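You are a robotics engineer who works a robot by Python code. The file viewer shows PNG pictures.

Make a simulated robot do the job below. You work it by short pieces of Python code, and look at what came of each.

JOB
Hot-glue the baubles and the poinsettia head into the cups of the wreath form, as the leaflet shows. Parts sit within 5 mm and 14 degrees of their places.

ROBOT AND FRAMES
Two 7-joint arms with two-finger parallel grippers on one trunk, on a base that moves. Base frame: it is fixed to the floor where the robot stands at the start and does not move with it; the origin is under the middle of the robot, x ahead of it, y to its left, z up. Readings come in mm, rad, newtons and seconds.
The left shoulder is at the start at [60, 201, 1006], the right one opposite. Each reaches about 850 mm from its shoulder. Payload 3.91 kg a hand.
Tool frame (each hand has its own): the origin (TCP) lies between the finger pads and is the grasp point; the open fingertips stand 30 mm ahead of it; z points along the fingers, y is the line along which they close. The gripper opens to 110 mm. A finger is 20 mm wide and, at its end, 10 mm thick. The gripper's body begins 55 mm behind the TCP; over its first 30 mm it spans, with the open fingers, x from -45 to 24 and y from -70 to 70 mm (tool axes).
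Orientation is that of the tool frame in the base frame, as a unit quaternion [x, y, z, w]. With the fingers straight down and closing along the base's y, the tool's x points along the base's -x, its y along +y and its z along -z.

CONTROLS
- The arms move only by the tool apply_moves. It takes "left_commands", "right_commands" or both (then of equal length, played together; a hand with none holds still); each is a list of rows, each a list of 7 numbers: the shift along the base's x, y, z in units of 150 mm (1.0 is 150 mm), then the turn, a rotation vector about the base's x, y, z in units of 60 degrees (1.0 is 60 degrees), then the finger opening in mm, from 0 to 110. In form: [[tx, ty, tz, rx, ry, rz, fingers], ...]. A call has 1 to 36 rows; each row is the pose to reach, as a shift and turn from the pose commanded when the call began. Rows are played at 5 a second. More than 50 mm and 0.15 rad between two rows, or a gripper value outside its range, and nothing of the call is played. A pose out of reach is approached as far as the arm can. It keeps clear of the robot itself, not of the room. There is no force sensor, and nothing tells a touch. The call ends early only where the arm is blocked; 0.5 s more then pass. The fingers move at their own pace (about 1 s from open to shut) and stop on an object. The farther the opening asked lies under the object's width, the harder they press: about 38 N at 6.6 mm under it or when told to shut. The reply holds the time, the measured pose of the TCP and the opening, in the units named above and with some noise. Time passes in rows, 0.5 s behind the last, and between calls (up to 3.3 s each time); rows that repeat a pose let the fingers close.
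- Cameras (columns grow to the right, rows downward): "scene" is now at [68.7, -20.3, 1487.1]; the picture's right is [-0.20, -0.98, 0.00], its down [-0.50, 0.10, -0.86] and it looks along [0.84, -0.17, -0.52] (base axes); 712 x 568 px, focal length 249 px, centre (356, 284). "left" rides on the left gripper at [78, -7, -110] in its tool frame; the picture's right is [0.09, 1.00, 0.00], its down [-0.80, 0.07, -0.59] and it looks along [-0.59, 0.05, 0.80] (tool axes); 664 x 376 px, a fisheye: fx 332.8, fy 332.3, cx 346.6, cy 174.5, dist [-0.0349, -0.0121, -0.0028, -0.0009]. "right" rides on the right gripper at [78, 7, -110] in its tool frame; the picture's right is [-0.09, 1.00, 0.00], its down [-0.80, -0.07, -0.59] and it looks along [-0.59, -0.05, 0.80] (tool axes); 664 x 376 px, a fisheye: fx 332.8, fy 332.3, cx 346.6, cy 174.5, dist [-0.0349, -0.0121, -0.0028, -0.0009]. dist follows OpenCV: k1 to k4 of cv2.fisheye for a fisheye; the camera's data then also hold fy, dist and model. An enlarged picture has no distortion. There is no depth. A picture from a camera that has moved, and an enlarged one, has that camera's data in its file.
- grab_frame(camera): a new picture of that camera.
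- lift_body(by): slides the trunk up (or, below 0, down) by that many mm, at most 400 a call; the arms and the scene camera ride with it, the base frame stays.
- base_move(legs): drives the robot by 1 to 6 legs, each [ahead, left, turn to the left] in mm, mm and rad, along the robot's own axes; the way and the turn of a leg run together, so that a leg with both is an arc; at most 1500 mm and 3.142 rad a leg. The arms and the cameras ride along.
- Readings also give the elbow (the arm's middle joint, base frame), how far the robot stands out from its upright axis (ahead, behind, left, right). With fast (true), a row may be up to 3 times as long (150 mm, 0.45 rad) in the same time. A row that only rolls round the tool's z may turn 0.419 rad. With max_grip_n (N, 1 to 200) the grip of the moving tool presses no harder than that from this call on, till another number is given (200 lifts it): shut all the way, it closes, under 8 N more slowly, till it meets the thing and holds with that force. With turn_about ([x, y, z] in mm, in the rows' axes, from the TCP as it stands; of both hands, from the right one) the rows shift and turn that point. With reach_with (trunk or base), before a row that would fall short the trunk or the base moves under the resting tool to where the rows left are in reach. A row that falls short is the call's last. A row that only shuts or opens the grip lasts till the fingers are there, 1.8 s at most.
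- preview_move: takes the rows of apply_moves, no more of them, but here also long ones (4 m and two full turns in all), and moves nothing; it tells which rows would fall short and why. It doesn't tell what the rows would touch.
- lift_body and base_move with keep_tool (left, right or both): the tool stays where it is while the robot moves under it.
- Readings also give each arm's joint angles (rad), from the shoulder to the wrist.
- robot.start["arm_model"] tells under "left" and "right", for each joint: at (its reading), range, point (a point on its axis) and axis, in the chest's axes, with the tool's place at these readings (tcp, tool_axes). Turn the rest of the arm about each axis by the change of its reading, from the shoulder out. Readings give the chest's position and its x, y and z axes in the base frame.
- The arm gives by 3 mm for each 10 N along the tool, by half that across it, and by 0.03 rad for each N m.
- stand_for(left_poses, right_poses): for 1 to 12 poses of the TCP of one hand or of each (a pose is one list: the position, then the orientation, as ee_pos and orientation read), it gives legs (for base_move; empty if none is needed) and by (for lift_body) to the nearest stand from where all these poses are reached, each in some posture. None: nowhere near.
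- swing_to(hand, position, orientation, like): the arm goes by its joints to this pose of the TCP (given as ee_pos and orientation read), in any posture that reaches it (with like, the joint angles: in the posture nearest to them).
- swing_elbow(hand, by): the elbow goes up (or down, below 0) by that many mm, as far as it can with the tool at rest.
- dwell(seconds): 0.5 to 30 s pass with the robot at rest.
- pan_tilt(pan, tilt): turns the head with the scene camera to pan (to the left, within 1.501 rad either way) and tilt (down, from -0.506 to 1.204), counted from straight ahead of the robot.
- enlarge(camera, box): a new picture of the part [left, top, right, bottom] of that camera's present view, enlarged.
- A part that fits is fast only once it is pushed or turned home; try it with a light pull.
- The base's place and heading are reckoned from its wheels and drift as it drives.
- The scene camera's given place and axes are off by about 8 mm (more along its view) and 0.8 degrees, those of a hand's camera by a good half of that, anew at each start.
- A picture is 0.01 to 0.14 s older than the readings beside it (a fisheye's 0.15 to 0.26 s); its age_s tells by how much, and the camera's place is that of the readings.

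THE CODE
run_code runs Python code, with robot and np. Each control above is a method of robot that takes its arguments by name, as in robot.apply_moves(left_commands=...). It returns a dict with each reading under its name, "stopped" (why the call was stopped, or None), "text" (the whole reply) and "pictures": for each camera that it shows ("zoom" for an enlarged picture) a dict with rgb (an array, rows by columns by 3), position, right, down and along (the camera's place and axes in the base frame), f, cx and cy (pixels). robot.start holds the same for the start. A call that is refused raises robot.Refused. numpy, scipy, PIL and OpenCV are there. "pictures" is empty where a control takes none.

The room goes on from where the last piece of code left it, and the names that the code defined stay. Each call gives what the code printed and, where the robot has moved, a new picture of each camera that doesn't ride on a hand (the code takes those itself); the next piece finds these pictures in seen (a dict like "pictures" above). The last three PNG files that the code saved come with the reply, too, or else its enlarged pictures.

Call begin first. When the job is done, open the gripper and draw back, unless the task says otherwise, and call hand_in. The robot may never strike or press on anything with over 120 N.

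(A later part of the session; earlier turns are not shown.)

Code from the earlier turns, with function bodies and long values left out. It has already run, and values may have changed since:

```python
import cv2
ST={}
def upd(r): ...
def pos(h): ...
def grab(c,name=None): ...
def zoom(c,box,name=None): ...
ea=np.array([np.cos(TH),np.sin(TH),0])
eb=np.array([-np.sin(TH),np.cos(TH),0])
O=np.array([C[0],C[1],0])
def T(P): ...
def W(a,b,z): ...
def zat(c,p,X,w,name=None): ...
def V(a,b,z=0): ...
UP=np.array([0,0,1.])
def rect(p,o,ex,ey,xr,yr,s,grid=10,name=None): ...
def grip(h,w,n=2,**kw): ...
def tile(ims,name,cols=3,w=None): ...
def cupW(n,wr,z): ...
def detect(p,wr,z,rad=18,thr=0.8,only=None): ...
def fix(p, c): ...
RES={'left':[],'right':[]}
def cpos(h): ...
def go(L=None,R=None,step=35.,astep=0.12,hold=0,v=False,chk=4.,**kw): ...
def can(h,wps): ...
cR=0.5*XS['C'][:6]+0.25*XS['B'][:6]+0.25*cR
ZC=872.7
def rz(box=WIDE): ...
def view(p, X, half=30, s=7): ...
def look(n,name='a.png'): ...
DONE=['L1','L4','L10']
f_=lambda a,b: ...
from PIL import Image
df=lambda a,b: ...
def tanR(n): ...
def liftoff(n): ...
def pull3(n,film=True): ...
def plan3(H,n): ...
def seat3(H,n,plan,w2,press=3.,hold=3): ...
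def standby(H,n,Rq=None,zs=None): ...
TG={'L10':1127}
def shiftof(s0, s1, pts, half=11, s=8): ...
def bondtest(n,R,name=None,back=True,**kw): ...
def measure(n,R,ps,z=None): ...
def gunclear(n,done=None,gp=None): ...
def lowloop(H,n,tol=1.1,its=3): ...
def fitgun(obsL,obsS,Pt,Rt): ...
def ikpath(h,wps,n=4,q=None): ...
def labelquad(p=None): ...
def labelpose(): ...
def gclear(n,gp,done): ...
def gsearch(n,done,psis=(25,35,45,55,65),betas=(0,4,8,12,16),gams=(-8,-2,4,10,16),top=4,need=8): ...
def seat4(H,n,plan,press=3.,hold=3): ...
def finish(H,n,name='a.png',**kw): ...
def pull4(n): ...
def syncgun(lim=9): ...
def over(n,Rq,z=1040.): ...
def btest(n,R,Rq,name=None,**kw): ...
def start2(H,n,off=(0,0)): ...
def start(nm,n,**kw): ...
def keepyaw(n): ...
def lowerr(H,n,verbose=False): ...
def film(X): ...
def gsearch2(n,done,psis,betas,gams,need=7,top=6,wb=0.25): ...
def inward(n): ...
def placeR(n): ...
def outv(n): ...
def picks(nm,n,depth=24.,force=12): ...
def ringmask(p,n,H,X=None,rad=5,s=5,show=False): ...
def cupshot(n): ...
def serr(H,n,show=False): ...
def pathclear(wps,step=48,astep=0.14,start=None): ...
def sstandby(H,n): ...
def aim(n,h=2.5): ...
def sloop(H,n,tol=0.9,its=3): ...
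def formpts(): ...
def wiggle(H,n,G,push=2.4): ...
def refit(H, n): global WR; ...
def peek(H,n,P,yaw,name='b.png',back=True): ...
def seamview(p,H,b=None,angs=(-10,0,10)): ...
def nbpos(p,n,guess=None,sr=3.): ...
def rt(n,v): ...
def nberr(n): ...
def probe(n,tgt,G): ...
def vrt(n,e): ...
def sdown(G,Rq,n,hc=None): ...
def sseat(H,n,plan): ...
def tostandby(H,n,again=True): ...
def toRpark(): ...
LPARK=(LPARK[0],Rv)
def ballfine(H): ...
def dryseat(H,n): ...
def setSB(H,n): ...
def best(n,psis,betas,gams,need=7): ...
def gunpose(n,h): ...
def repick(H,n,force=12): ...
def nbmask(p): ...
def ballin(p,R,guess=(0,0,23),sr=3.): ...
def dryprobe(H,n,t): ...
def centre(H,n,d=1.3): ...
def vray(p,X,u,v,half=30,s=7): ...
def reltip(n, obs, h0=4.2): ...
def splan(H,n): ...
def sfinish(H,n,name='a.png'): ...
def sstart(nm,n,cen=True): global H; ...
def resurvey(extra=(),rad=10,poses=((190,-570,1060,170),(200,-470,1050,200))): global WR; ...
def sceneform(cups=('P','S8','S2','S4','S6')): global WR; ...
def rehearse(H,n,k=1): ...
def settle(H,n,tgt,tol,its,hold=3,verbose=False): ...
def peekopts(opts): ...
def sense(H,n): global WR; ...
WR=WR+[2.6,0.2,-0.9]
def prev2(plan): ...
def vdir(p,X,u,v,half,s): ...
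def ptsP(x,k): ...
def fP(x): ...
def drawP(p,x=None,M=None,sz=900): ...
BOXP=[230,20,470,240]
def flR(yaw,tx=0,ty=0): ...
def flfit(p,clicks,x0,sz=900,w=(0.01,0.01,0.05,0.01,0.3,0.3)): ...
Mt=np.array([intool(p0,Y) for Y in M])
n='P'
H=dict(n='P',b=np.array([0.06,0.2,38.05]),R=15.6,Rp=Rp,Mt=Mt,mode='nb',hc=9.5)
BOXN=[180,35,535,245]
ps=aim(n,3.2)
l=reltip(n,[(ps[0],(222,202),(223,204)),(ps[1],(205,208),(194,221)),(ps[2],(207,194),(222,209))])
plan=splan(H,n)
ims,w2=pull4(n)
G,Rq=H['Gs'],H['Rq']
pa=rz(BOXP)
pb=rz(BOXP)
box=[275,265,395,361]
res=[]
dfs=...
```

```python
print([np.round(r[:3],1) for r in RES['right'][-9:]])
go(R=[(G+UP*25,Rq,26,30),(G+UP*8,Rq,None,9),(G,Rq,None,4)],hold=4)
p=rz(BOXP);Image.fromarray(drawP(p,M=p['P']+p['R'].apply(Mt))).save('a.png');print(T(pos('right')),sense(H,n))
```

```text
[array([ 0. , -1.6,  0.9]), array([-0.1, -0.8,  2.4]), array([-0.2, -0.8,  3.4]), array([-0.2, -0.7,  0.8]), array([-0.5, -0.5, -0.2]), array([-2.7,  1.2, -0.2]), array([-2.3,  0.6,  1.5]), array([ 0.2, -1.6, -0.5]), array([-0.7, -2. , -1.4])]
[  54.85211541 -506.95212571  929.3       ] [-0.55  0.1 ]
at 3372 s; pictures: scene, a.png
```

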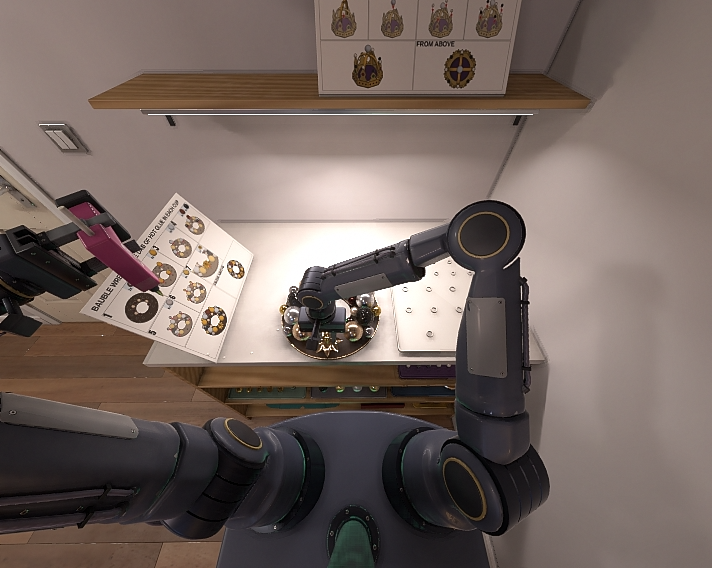

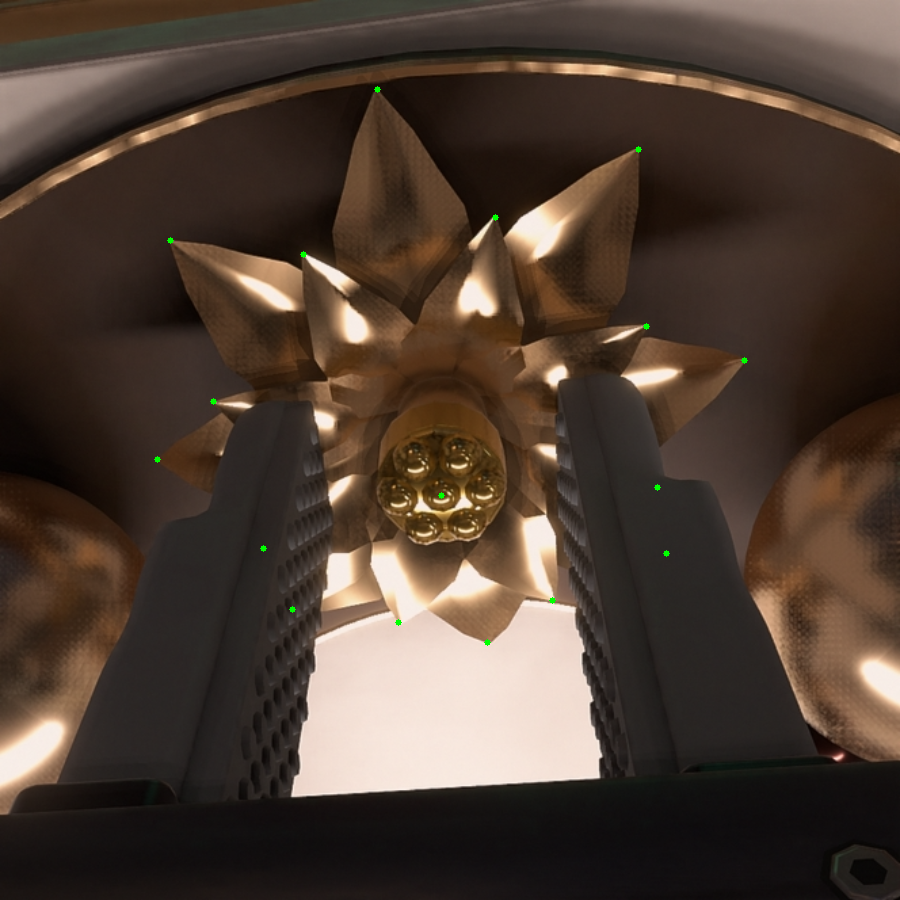

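```python
def flpatch(p,Xc,half): return cv2.cvtColor(rect(p,Xc,-eb,ea,(-half,half),(-half,half),8,grid=0),cv2.COLOR_RGB2GRAY).astype(np.float32)
def flref():
    p=rz(BOXN);Y=nbpos(p,'P',sr=4);c=p['P']+p['R'].apply(Mt[16]);t=p['P']+p['R'].apply(Mt[np.argmax(Mt[:8,0])])
    return dict(Y=Y,c=c,t=t,pc=flpatch(p,c,7),pt=flpatch(p,t+ea*5,10),s=zoom('scene',[295,315,365,371]))
def flrel(F):
    p=rz(BOXN);Y=nbpos(p,'P',guess=F['Y'],sr=5);dY=T(O+(Y-F['Y']).mean(0))[:2];out=[]
    for X_,tp,h in ((F['c'],F['pc'],7),(F['t']+ea*5,F['pt'],10)):
        m=cv2.matchTemplate(flpatch(p,X_,h+7),tp,cv2.TM_CCOEFF_NORMED);_,mx,_,(i,j)=cv2.minMaxLoc(m);out.append(np.array([-(j-56)/8,-(i-56)/8]))
    print('   hand',T(O+pos('right')-G)[:2].round(1),'form',dY.round(1),'boss-form',(out[0]-dY).round(1),'tip-form',(out[1]-dY).round(1))
F=flref();yv=Rq.apply([0,1,0]);print(ST['right_grip_width'])
grip('right',26,2);hw=ST['right_grip_width']/2-8.3
for d in (hw-1,hw,hw+0.8,hw+1.6,hw+2.4,hw-1.5,0):
    go(R=[(G+yv*d,Rq,None,1.5)],hold=2,chk=9);flrel(F)
s2=zoom('scene',[295,315,365,371]);tile([F['s']['rgb'],df(F['s'],s2)],'a.png',2)
```

```text
28.0
   hand [-1.4  4.2] form [-0.7  0.4] boss-form [ 0.2 -0.1] tip-form [0.3 0.5]
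   hand [-0.5  7.1] form [0.1 0.6] boss-form [0.5 0.1] tip-form [0.2 0.5]
   hand [-0.6  7.2] form [0.7 0.5] boss-form [-0.1  0.1] tip-form [-0.4  0.8]
   hand [-0.6  9.3] form [0.1 0.7] boss-form [0.1 0.6] tip-form [0.1 0.9]
   hand [-0.6 10. ] form [-0.3  1.4] boss-form [0.3 0.1] tip-form [0.3 0.8]
   hand [-1.5  5.7] form [-3.3 -1.2] boss-form [3.3 0.9] tip-form [3.4 1.6]
   hand [-0.7  1.5] form [ 0.2 -0.5] boss-form [-0.3 -1. ] tip-form [-0.1 -0.2]
at 3382 s; pictures: scene, a.png
```

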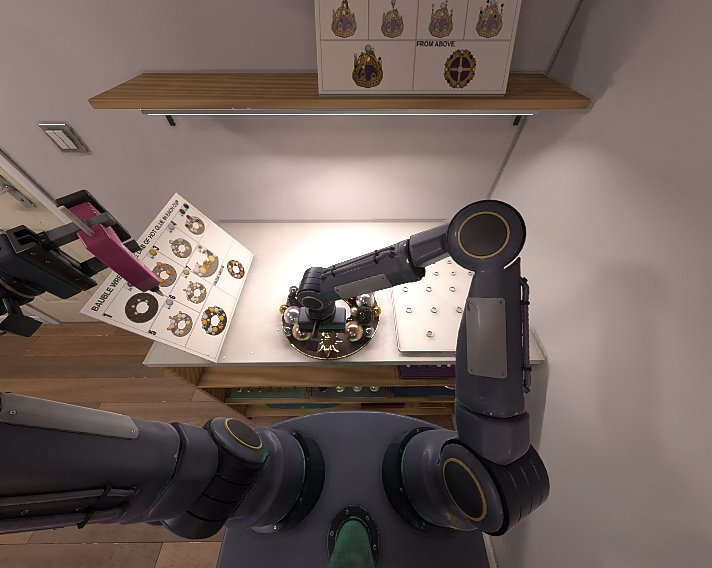

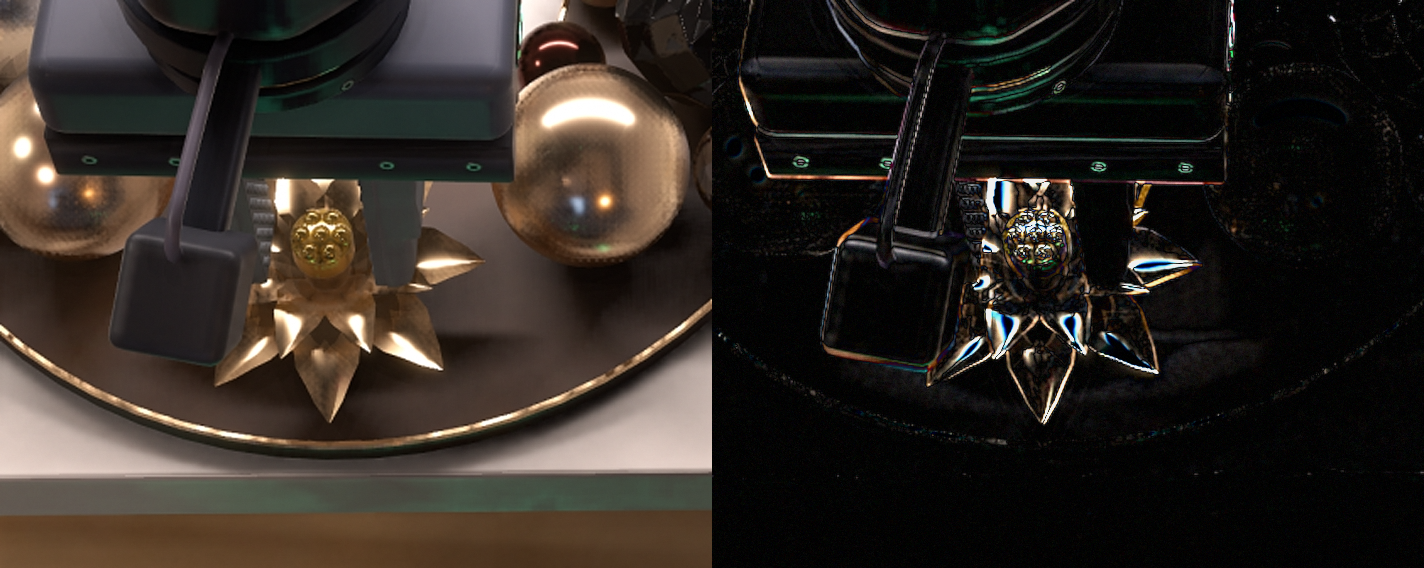

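```python
def floff():
    p=rz(BOXN);X_=p['P']+p['R'].apply(Mt[16]);m=cv2.matchTemplate(flpatch(p,X_,12),F['pc'],cv2.TM_CCOEFF_NORMED);_,mx,_,(i,j)=cv2.minMaxLoc(m)
    return np.array([-(j-40)/8,-(i-40)/8]),mx
def flgrasp():
    global G
    for it in range(4):
        o,mx=floff();print('  boss offset',o,round(mx,2),pos('right')[2])
        if np.abs(o).max()<0.45 or it==3: break
        go(R=[(cpos('right')+V(o[0],o[1],0)*0.8,Rq)],hold=4)
    w_=grip('right',0,1,max_grip_n=12);print('  closed',w_);Gc=cpos('right');p0=rz(BOXP)
    go(R=[(Gc+UP*3,Rq,None,1),(Gc+UP*10,Rq,None,3)],hold=3,chk=9);print('  lag',RES['right'][-1][:3].round(1));return p0,Gc
p0,Gc=flgrasp();p1=rz(BOXP)
go(R=[(Gc+UP*30,Rq,None,12),(Gc+UP*85,Rq,None,30),(Gc+UP*85+ea*50,Rq,None,30)],hold=3,chk=9)
p=rz([150,0,540,260]);z=fix(zat('right',grab('right'),cupW('P',WR,ZC),60),cR)
tile([drawP(q,M=q['P']+q['R'].apply(Mt),sz=600) for q in (p0,p1)]+[view(z,cupW('P',WR,ZC),15,20),cv2.resize(p['rgb'],(600,600))],'a.png',2)
```

```text
boss offset [ 0.25 -2.  ] 0.93 927.6
  boss offset [0.25 1.  ] 0.94 927.7
  boss offset [0.375 1.   ] 0.95 927.4
  boss offset [0.125 0.5  ] 0.95 928.7
  closed 16.1
  lag [-0.6 -1.2 -0.6]
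at 3392 s; pictures: scene, a.png
```

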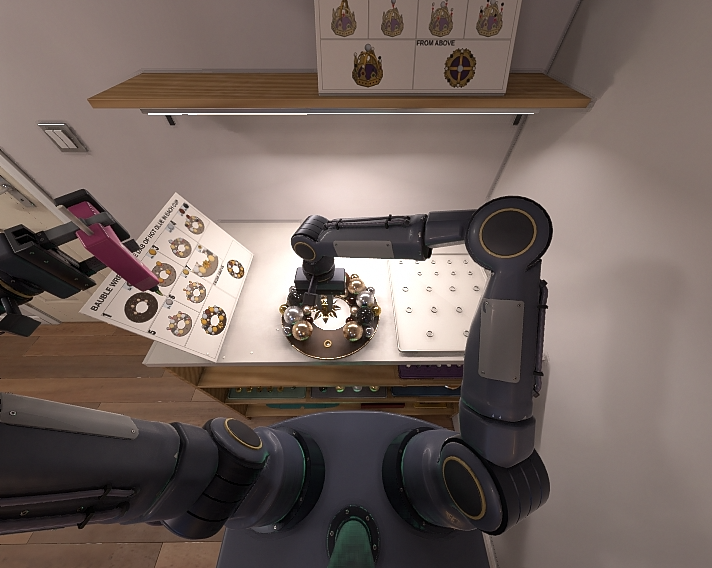

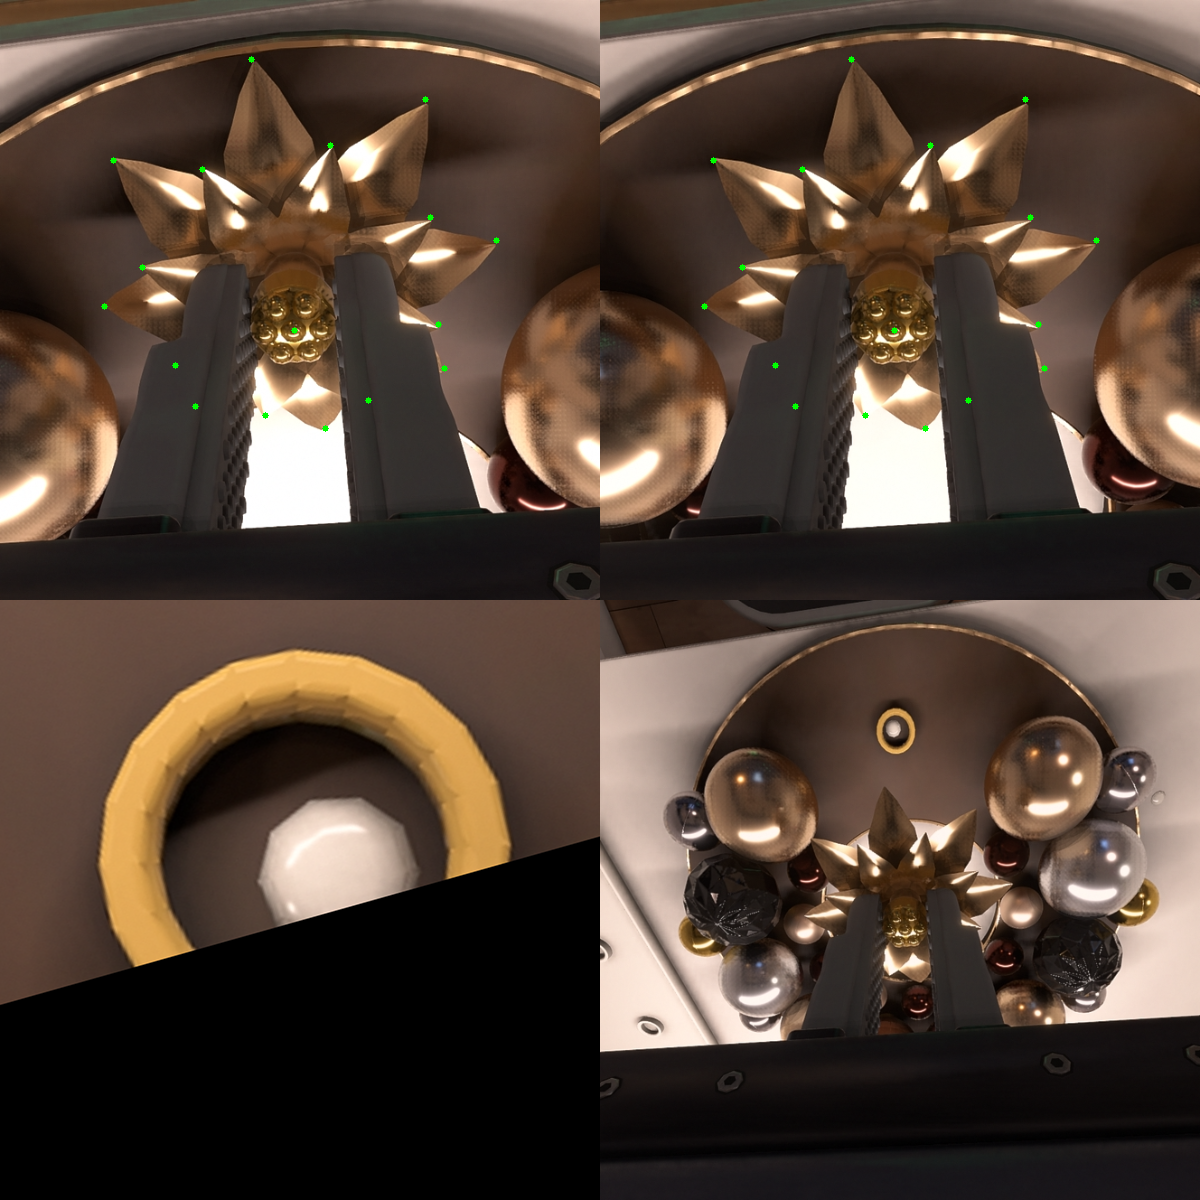

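```python
DONE.remove('P')
ds=detect(p,WR,ZC,rad=10,thr=0.6,only=['P']);Q=ds['P'][2];print(T(O+Q-cupW(n,WR,ZC)).round(1))
H['Gs']=G=np.r_[(Q-Rq.apply(H['b']))[:2],Gc[2]];print(T(G))
go(R=[(G+UP*85,Rq)]+sdown(G,Rq,n,9.5)[1:],hold=3)
settle(H,n,H['tgt'],0.5,3,hold=4);G=H['Gs']
for dz in (6,4,2,0,-1.5,-2.5):
    go(R=[(G+UP*dz,Rq,None,2)],hold=2,chk=9);lag=RES['right'][-1][2]
    print(dz,'lag',round(lag,1),'z',round(pos('right')[2],1),sense(H,n).round(1))
    if dz==-1.5: H['lag0']=lag
    if lag>3.4: break
go(R=[(G+UP*9.5,Rq,None,3)],hold=3);settle(H,n,H['tgt'],0.5,2,hold=4)
tostandby(H,n)
ps=aim(n,3.2)
Pk=H['SB']+UP*100+ea*30
print(can('right',[(Pk,Rq)]));go(R=[(Pk,Rq)],hold=3,chk=9)
g=grab('left');Xs=pos('right')-UP*50;print(T(g['position']).round(),T(Xs).round())
zl=zat('left',g,Xs,110)
tile([cv2.resize(g['rgb'],(1060,600)),view(zl,Xs,50,6)],'a.png',2)
```

```text
[ 1.3 -1.2  0. ]
[  56.12460631 -507.51376624  927.95      ]
6 lag -1.2 z 932.7 [-0.8 -0.5]
     neighbours disagree [[-1.2, -1.1], [-0.3, 0.7]]
4 lag -1.9 z 930.0 [-0.8 -0.2]
2 lag -1.4 z 928.5 [-0.4  0.9]
     neighbours disagree [[-0.9, 0.0], [-0.4, 1.9]]
0 lag -0.5 z 927.4 [-0.6  1. ]
     neighbours disagree [[-1.3, -0.3], [-0.9, 2.3]]
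-1.5 lag 1.0 z 927.4 [-1.1  1. ]
     neighbours disagree [[-1.6, -0.5], [-1.2, 2.5]]
-2.5 lag 1.9 z 927.3 [-1.4  1. ]
  repeat approach [ 0.4 -0.5]
  gun tip [ 63.1 112.6   4.5] ang 13.4 h [14.87 14.52] grip 57.1
  gun clearance (np.float64(11.9), np.float64(95.2)) (np.float64(24.2), np.float64(60.6)) (np.float64(22.8), np.float64(54.1))
  gun tip [ 62.2 113.    4.8] ang 13.1 h [14.86 14.54] grip 56.9
True
[ -53. -443.  989.] [  85. -703. 1068.]
at 3414 s; pictures: scene, b.png
```

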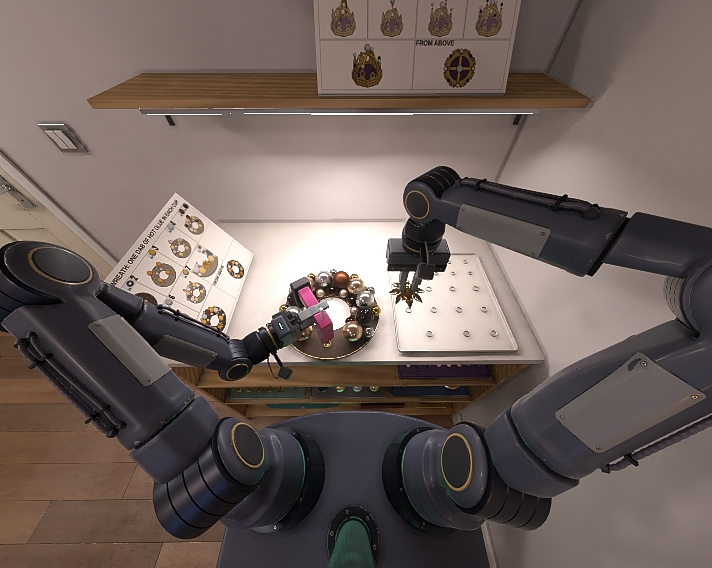

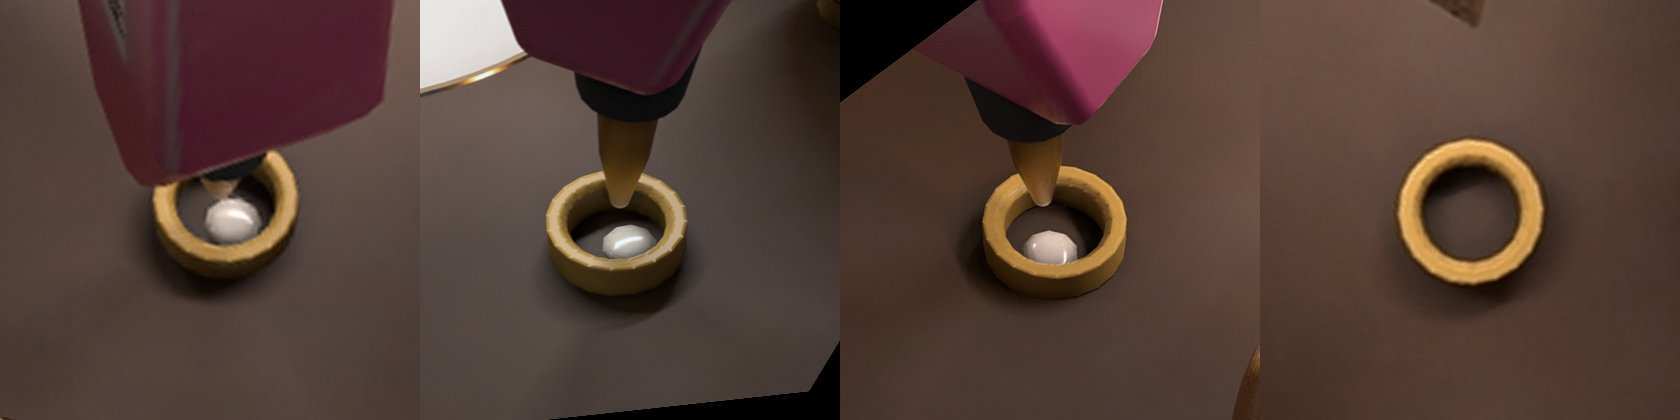

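```python
Image.fromarray(np.hstack([cv2.resize(g['rgb'],(1060,600)),cv2.resize(view(zl,Xs,50,6),(600,600))])).save('a.png')
```

```text
at 3414 s; pictures: a.png
```

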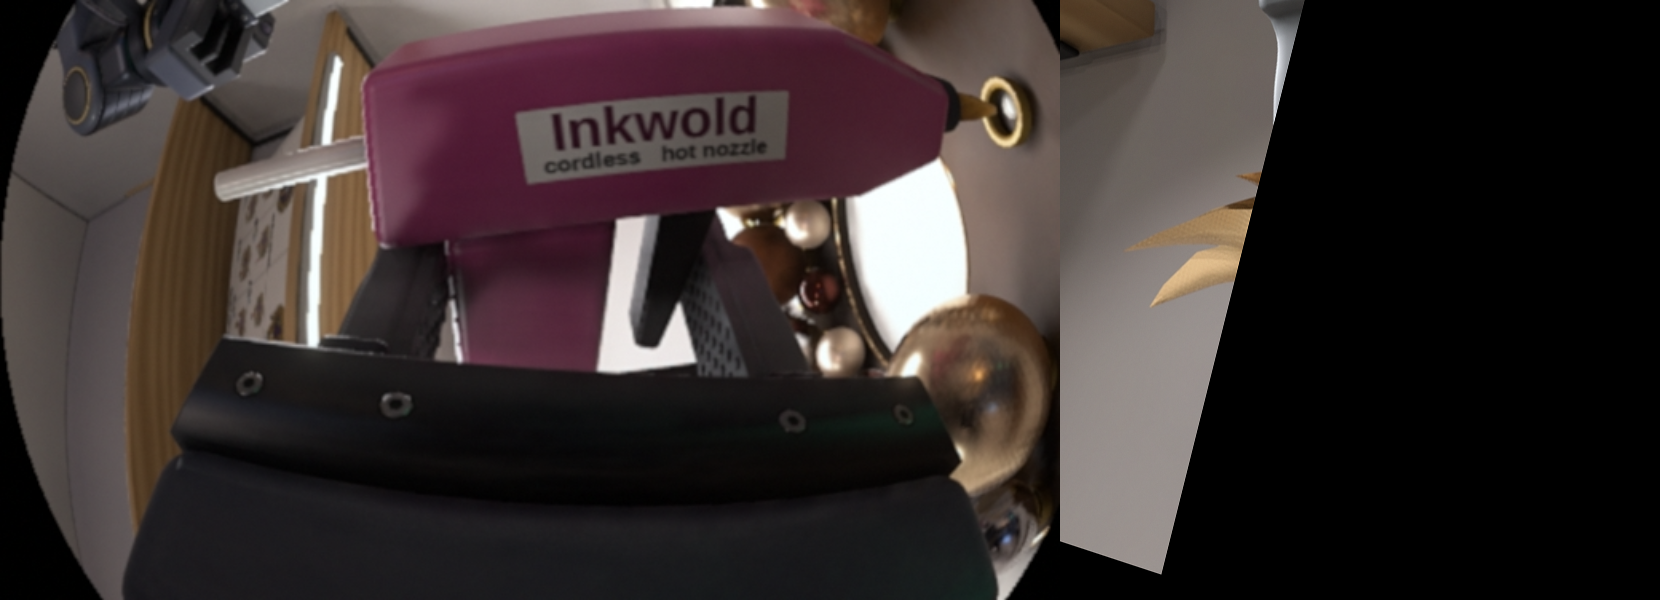

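```python
for Pk in [W(160,-690,1200),W(150,-700,1170),W(140,-700,1150)]:
    if can('right',[(Pk,Rq)]): break
go(R=[(Pk,Rq)],hold=3,chk=9)
g=grab('left');Xs=pos('right')-UP*50;zl=zat('left',g,Xs,100)
Image.fromarray(np.hstack([cv2.resize(g['rgb'],(1060,600)),cv2.resize(view(zl,Xs,50,8),(600,600))])).save('a.png');print(T(Xs))
```

```text
[ 159.43179686 -689.83815642 1149.1       ]
at 3415 s; pictures: scene, a.png
```

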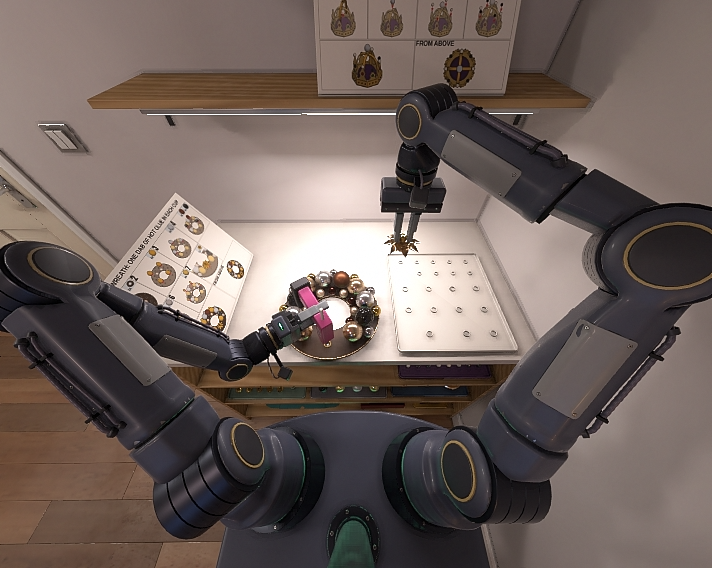

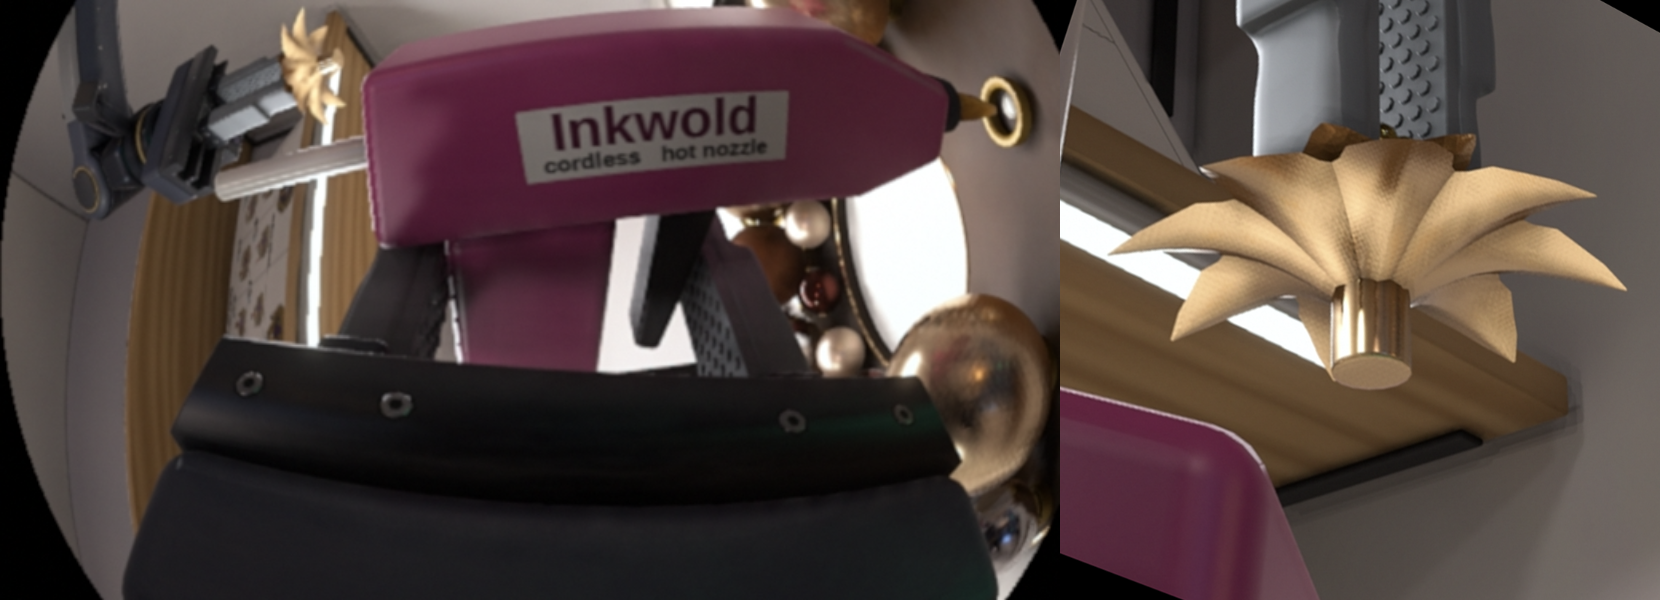

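```python
go(R=[(H['SB']+eb*25,Rq),(H['SB'],Rq)],hold=2,chk=9)
l=reltip(n,[(ps[0],(224,192),(226,200)),(ps[1],(199,205),(197,220)),(ps[2],(203,203),(214,222))])
go(L=[(cpos('left')-(l*[1,1,0]-V(0.5,0.5,0))*0.8,None)],hold=4)
ims,ps=look(n,None);tile(ims,'b.png',3)
```

```text
tip [-1.2  0.3  4.3] at rim [-0.8  0.6] lands [-0.3  1. ] res 0.4
at 3419 s; pictures: scene, b.png
```

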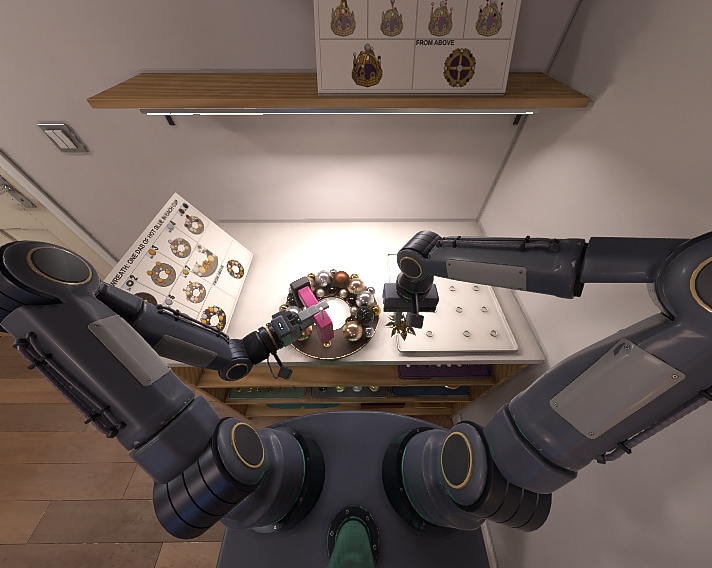

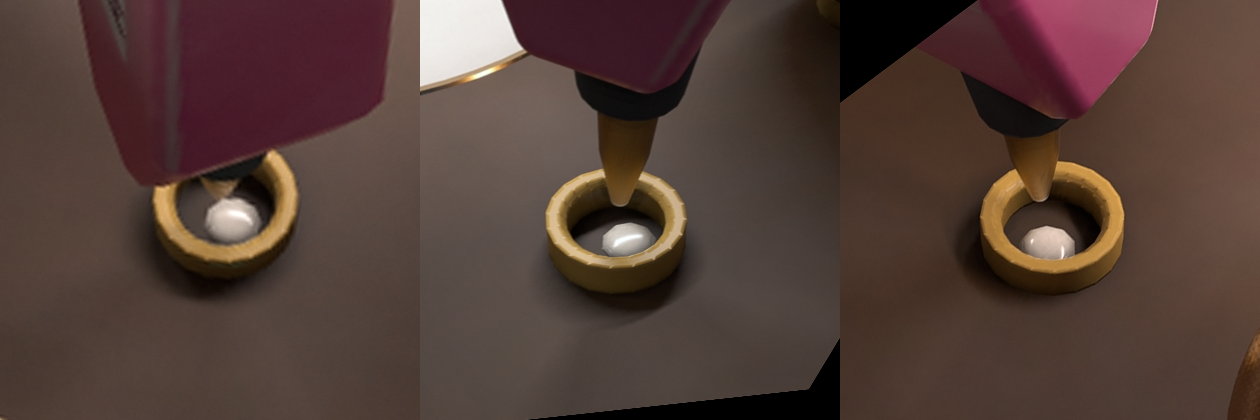

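```python
plan=splan(H,n);assert prev2(plan)
ims,w2=pull4(n)
sseat(H,n,plan);G,Rq=H['Gs'],H['Rq'];zs=pos('right')[2]
go(R=[(G,Rq)],hold=1,chk=9);grip('right',24,2);DONE.append(n);TG[n]=ST['time_s'];print('released at',TG[n],'seat z',zs)
pb=rz(BOXP);upd(robot.dwell(seconds=30));upd(robot.dwell(seconds=30));pc_=rz(BOXP)
tile([cv2.resize(i,(600,600)) for i in ims[:2]]+[drawP(q,M=q['P']+q['R'].apply(Mt),sz=600) for q in (pb,pc_)],'a.png',2)
```

```text
rows 12 delay 3
every row is in reach
  pull: t0 3419.0 squeezed 54.1 asked 57.3 got 58.0 snug 56.8 t 3421.9
   low t 3425.5 [-0.2 -0.1]
  seat t 3427.1 lag 0.9 HOME
  press lag 1.9 left grip 57.5
released at 3432.0 seat z 927.3
at 3492 s; pictures: scene, a.png
```

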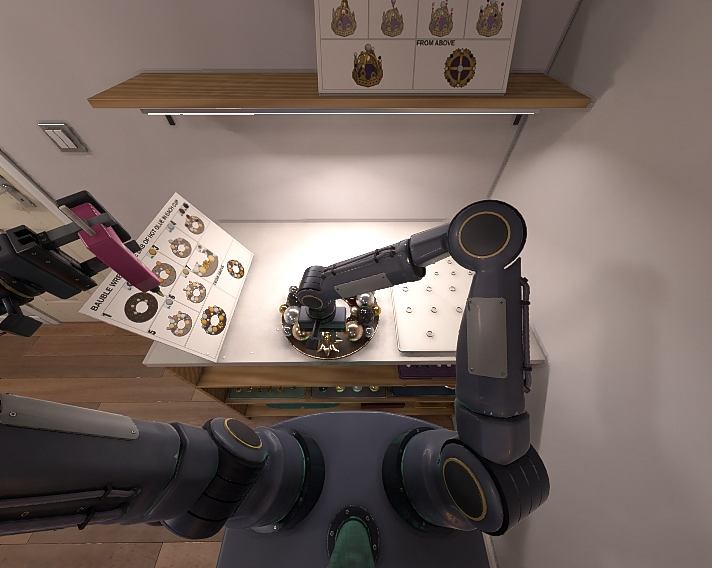

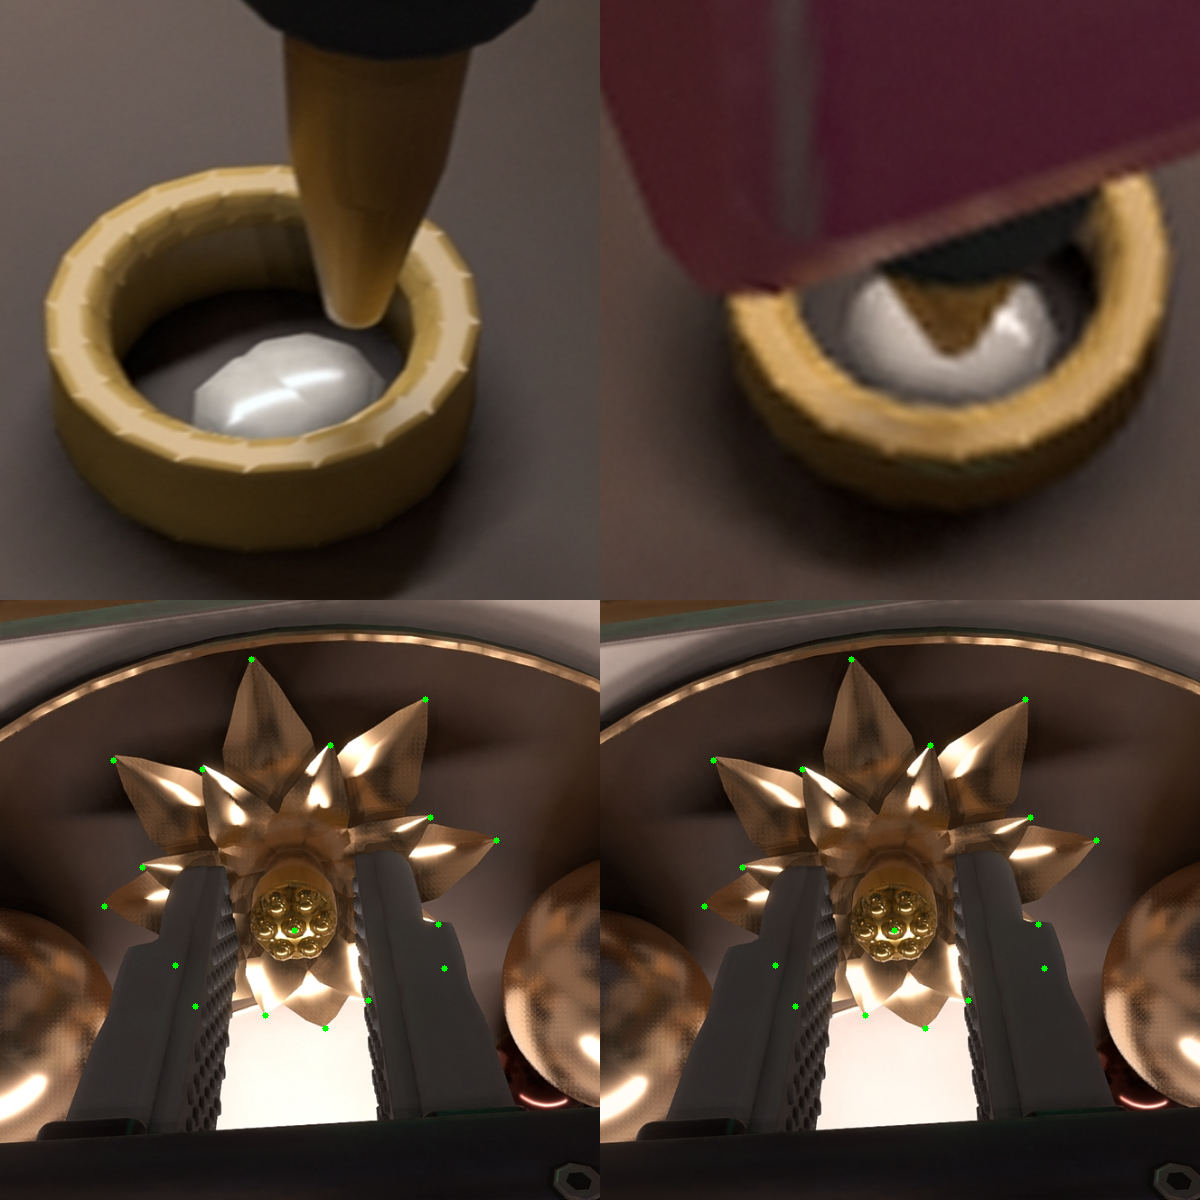

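```python
yv=Rq.apply([0,1,0]);SBOX=[295,315,365,371]
go(R=[(G+yv*2.0,Rq,None,1.)],hold=3,chk=9);print('boss offset',floff())
s0=zoom('scene',SBOX)
w_=grip('right',0,1,max_grip_n=1);w2=grip('right',0,2);s1=zoom('scene',SBOX);p1=rz(BOXP);print('stalled at',w_,w2,floff())
grip('right',26,2);s2=zoom('scene',SBOX)
tile([df(s0,s1),df(s0,s2),drawP(p1,M=p1['P']+p1['R'].apply(Mt),sz=568)],'a.png',2)
```

```text
boss offset (array([-0.25 , -0.125]), 0.939846932888031)
stalled at 16.2 16.3 (array([-0.25, -0.25]), 0.9463496208190918)
at 3497 s; pictures: scene, a.png
```

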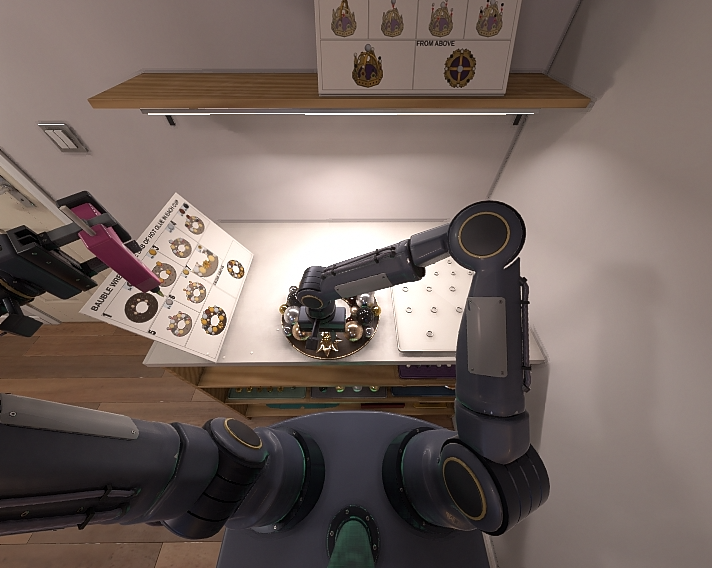

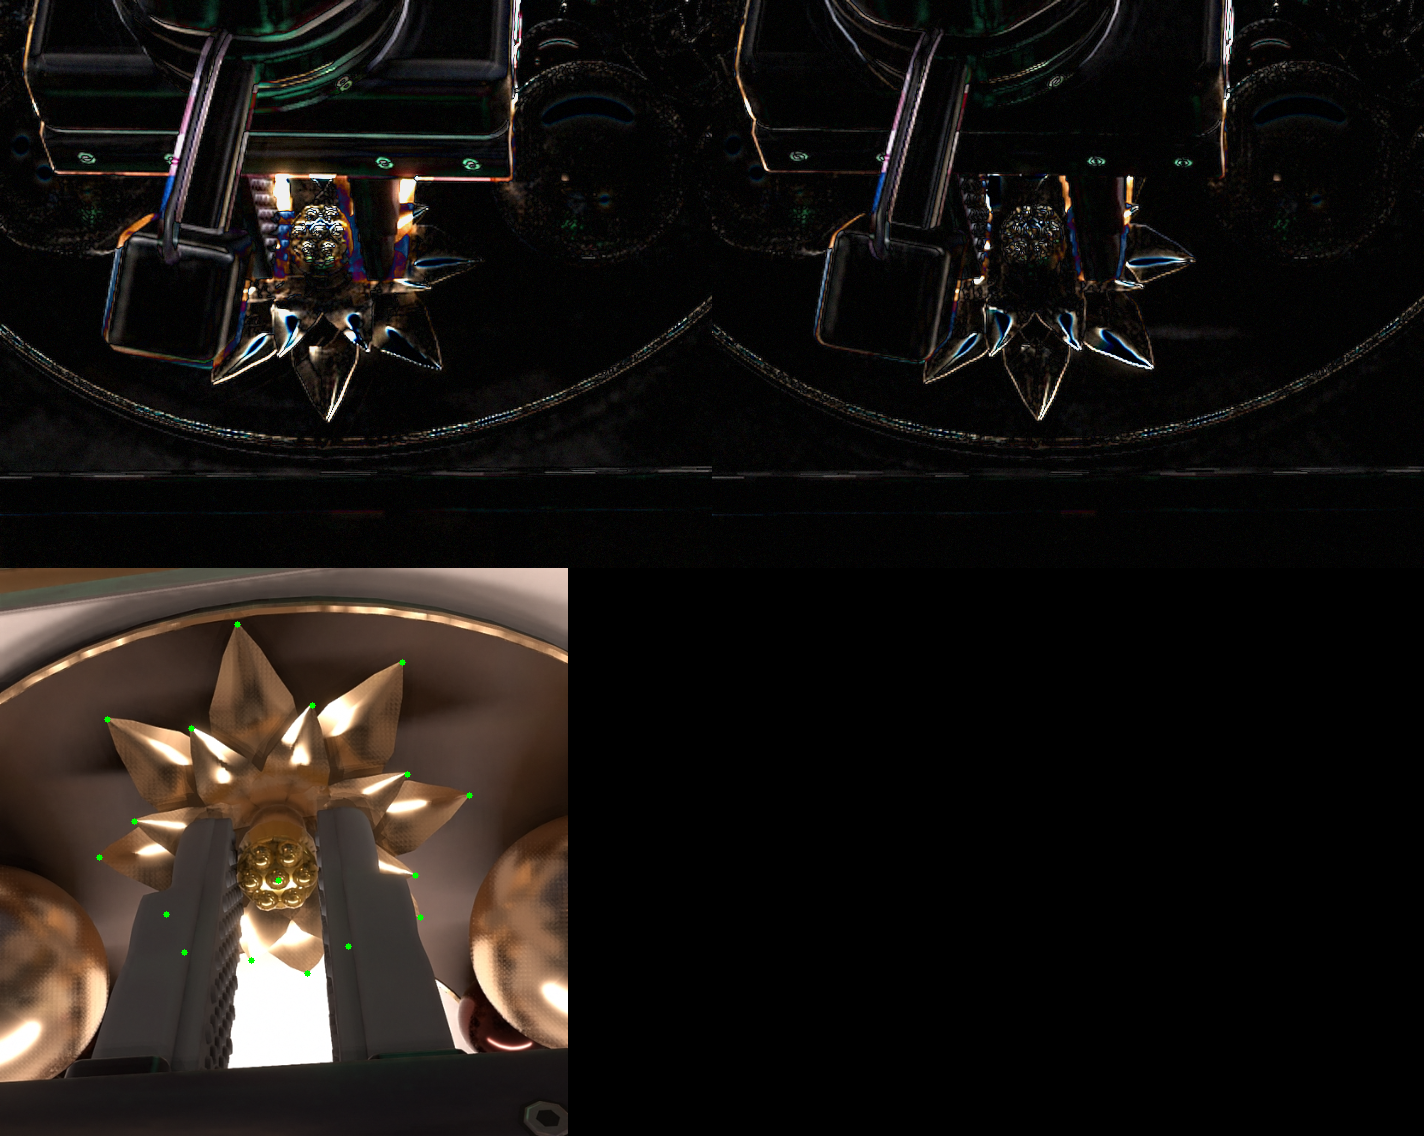

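```python
def subshift(s0,s1,pts,r_=22):
    a=cv2.cvtColor(s0['rgb'],cv2.COLOR_RGB2GRAY).astype(np.float32);b=cv2.cvtColor(s1['rgb'],cv2.COLOR_RGB2GRAY).astype(np.float32);out=[]
    a=cv2.GaussianBlur(a,(0,0),1.2);b=cv2.GaussianBlur(b,(0,0),1.2)
    for u,v in pts:
        m=cv2.matchTemplate(b[v-r_-14:v+r_+15,u-r_-14:u+r_+15],a[v-r_:v+r_+1,u-r_:u+r_+1],cv2.TM_CCOEFF_NORMED);_,mx,_,(i,j)=cv2.minMaxLoc(m)
        i=min(max(i,1),27);j=min(max(j,1),27)
        dx=0.5*(m[j,i-1]-m[j,i+1])/(m[j,i-1]-2*m[j,i]+m[j,i+1]);dy=0.5*(m[j-1,i]-m[j+1,i])/(m[j-1,i]-2*m[j,i]+m[j+1,i])
        out.append((round(float(i+dx-14)/3.4,2),round(float(j+dy-14)/3.4,2)))
    return out
FLP=[(330,400),(425,352),(462,262)];FMP=[(600,205),(590,115),(80,190),(660,235)]
for a_,b_ in ((s0,s1),(s0,s2)): print('flower',subshift(a_,b_,FLP),'form',subshift(a_,b_,FMP))
print(floff(),T(pos('right')-G+O))
```

```text
flower [(0.52, 0.19), (0.48, 0.31), (0.2, 0.09)] form [(-0.02, -0.12), (0.06, -0.11), (-0.02, 0.17), (-0.07, -0.08)]
flower [(0.56, -0.29), (0.34, -0.32), (0.09, -0.32)] form [(-0.03, -0.08), (0.02, -0.08), (-0.01, -0.15), (-0.06, -0.06)]
(array([-0.25 , -0.125]), 0.9608758687973022) [-0.35511276  3.03684035  0.15      ]
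at 3497 s; pictures: 4216_zoom.png
```

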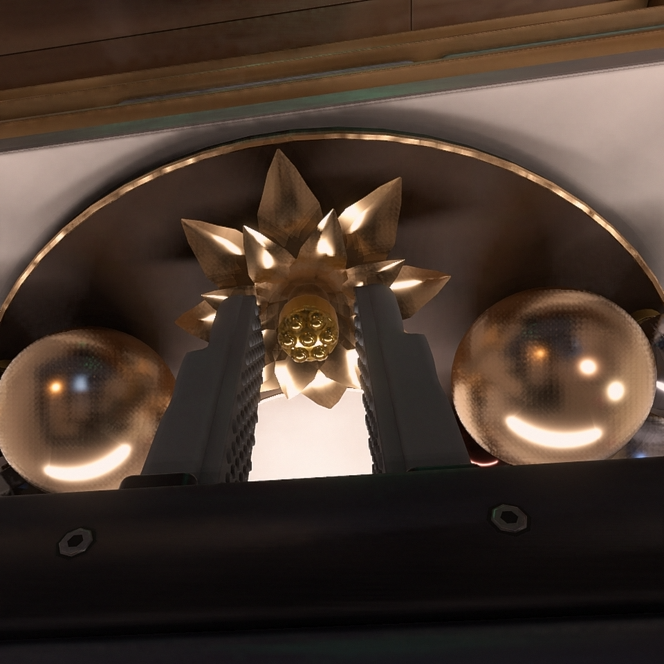

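```python
def ptest(push=2.2,sgs=(1,-1)):
    dfs=[]
    for sg in sgs:
        o,mx=floff();c0=cpos('right');gap=ST['right_grip_width']/2-8.2+sg*o[1]
        s0=zoom('scene',SBOX);d=gap-1
        for it in range(7):
            go(R=[(c0+yv*sg*d,Rq,None,1.5)],hold=2,chk=9);s1=zoom('scene',SBOX)
            fl=np.mean(subshift(s0,s1,FLP[:1]),0);fm=np.median(subshift(s0,s1,FMP),0)
            print('  push',round(sg*d,1),'flower',fl.round(1),'form',fm.round(1))
            if abs(fl[0])>push*0.6: break
            d+=0.9
        go(R=[(c0+yv*sg*(d-4.5),Rq,None,1.5)],hold=3,chk=9);s2=zoom('scene',SBOX)
        print('  after: flower',subshift(s0,s2,FLP),'form',subshift(s0,s2,FMP));dfs.append(df(s0,s2))
    return dfs
tile(ptest(),'a.png',2)
```

```text
push 3.8 flower [-1.5  0.2] form [-0.2 -0.1]
  after: flower [(1.13, 0.25), (1.38, 0.93), (1.44, 1.01)] form [(0.22, -0.03), (0.22, -0.01), (0.2, -0.07), (0.19, -0.1)]
  push -6.9 flower [1.  0.1] form [-0.  0.]
  push -7.8 flower [1.2 0.1] form [0. 0.]
  push -8.7 flower [1.4 0.2] form [0. 0.]
  after: flower [(-0.54, 0.31), (-0.24, -0.06), (-0.6, -0.55)] form [(-0.41, 0.01), (-0.4, 0.01), (-0.33, 0.1), (-0.38, -0.1)]
at 3503 s; pictures: scene, a.png
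```

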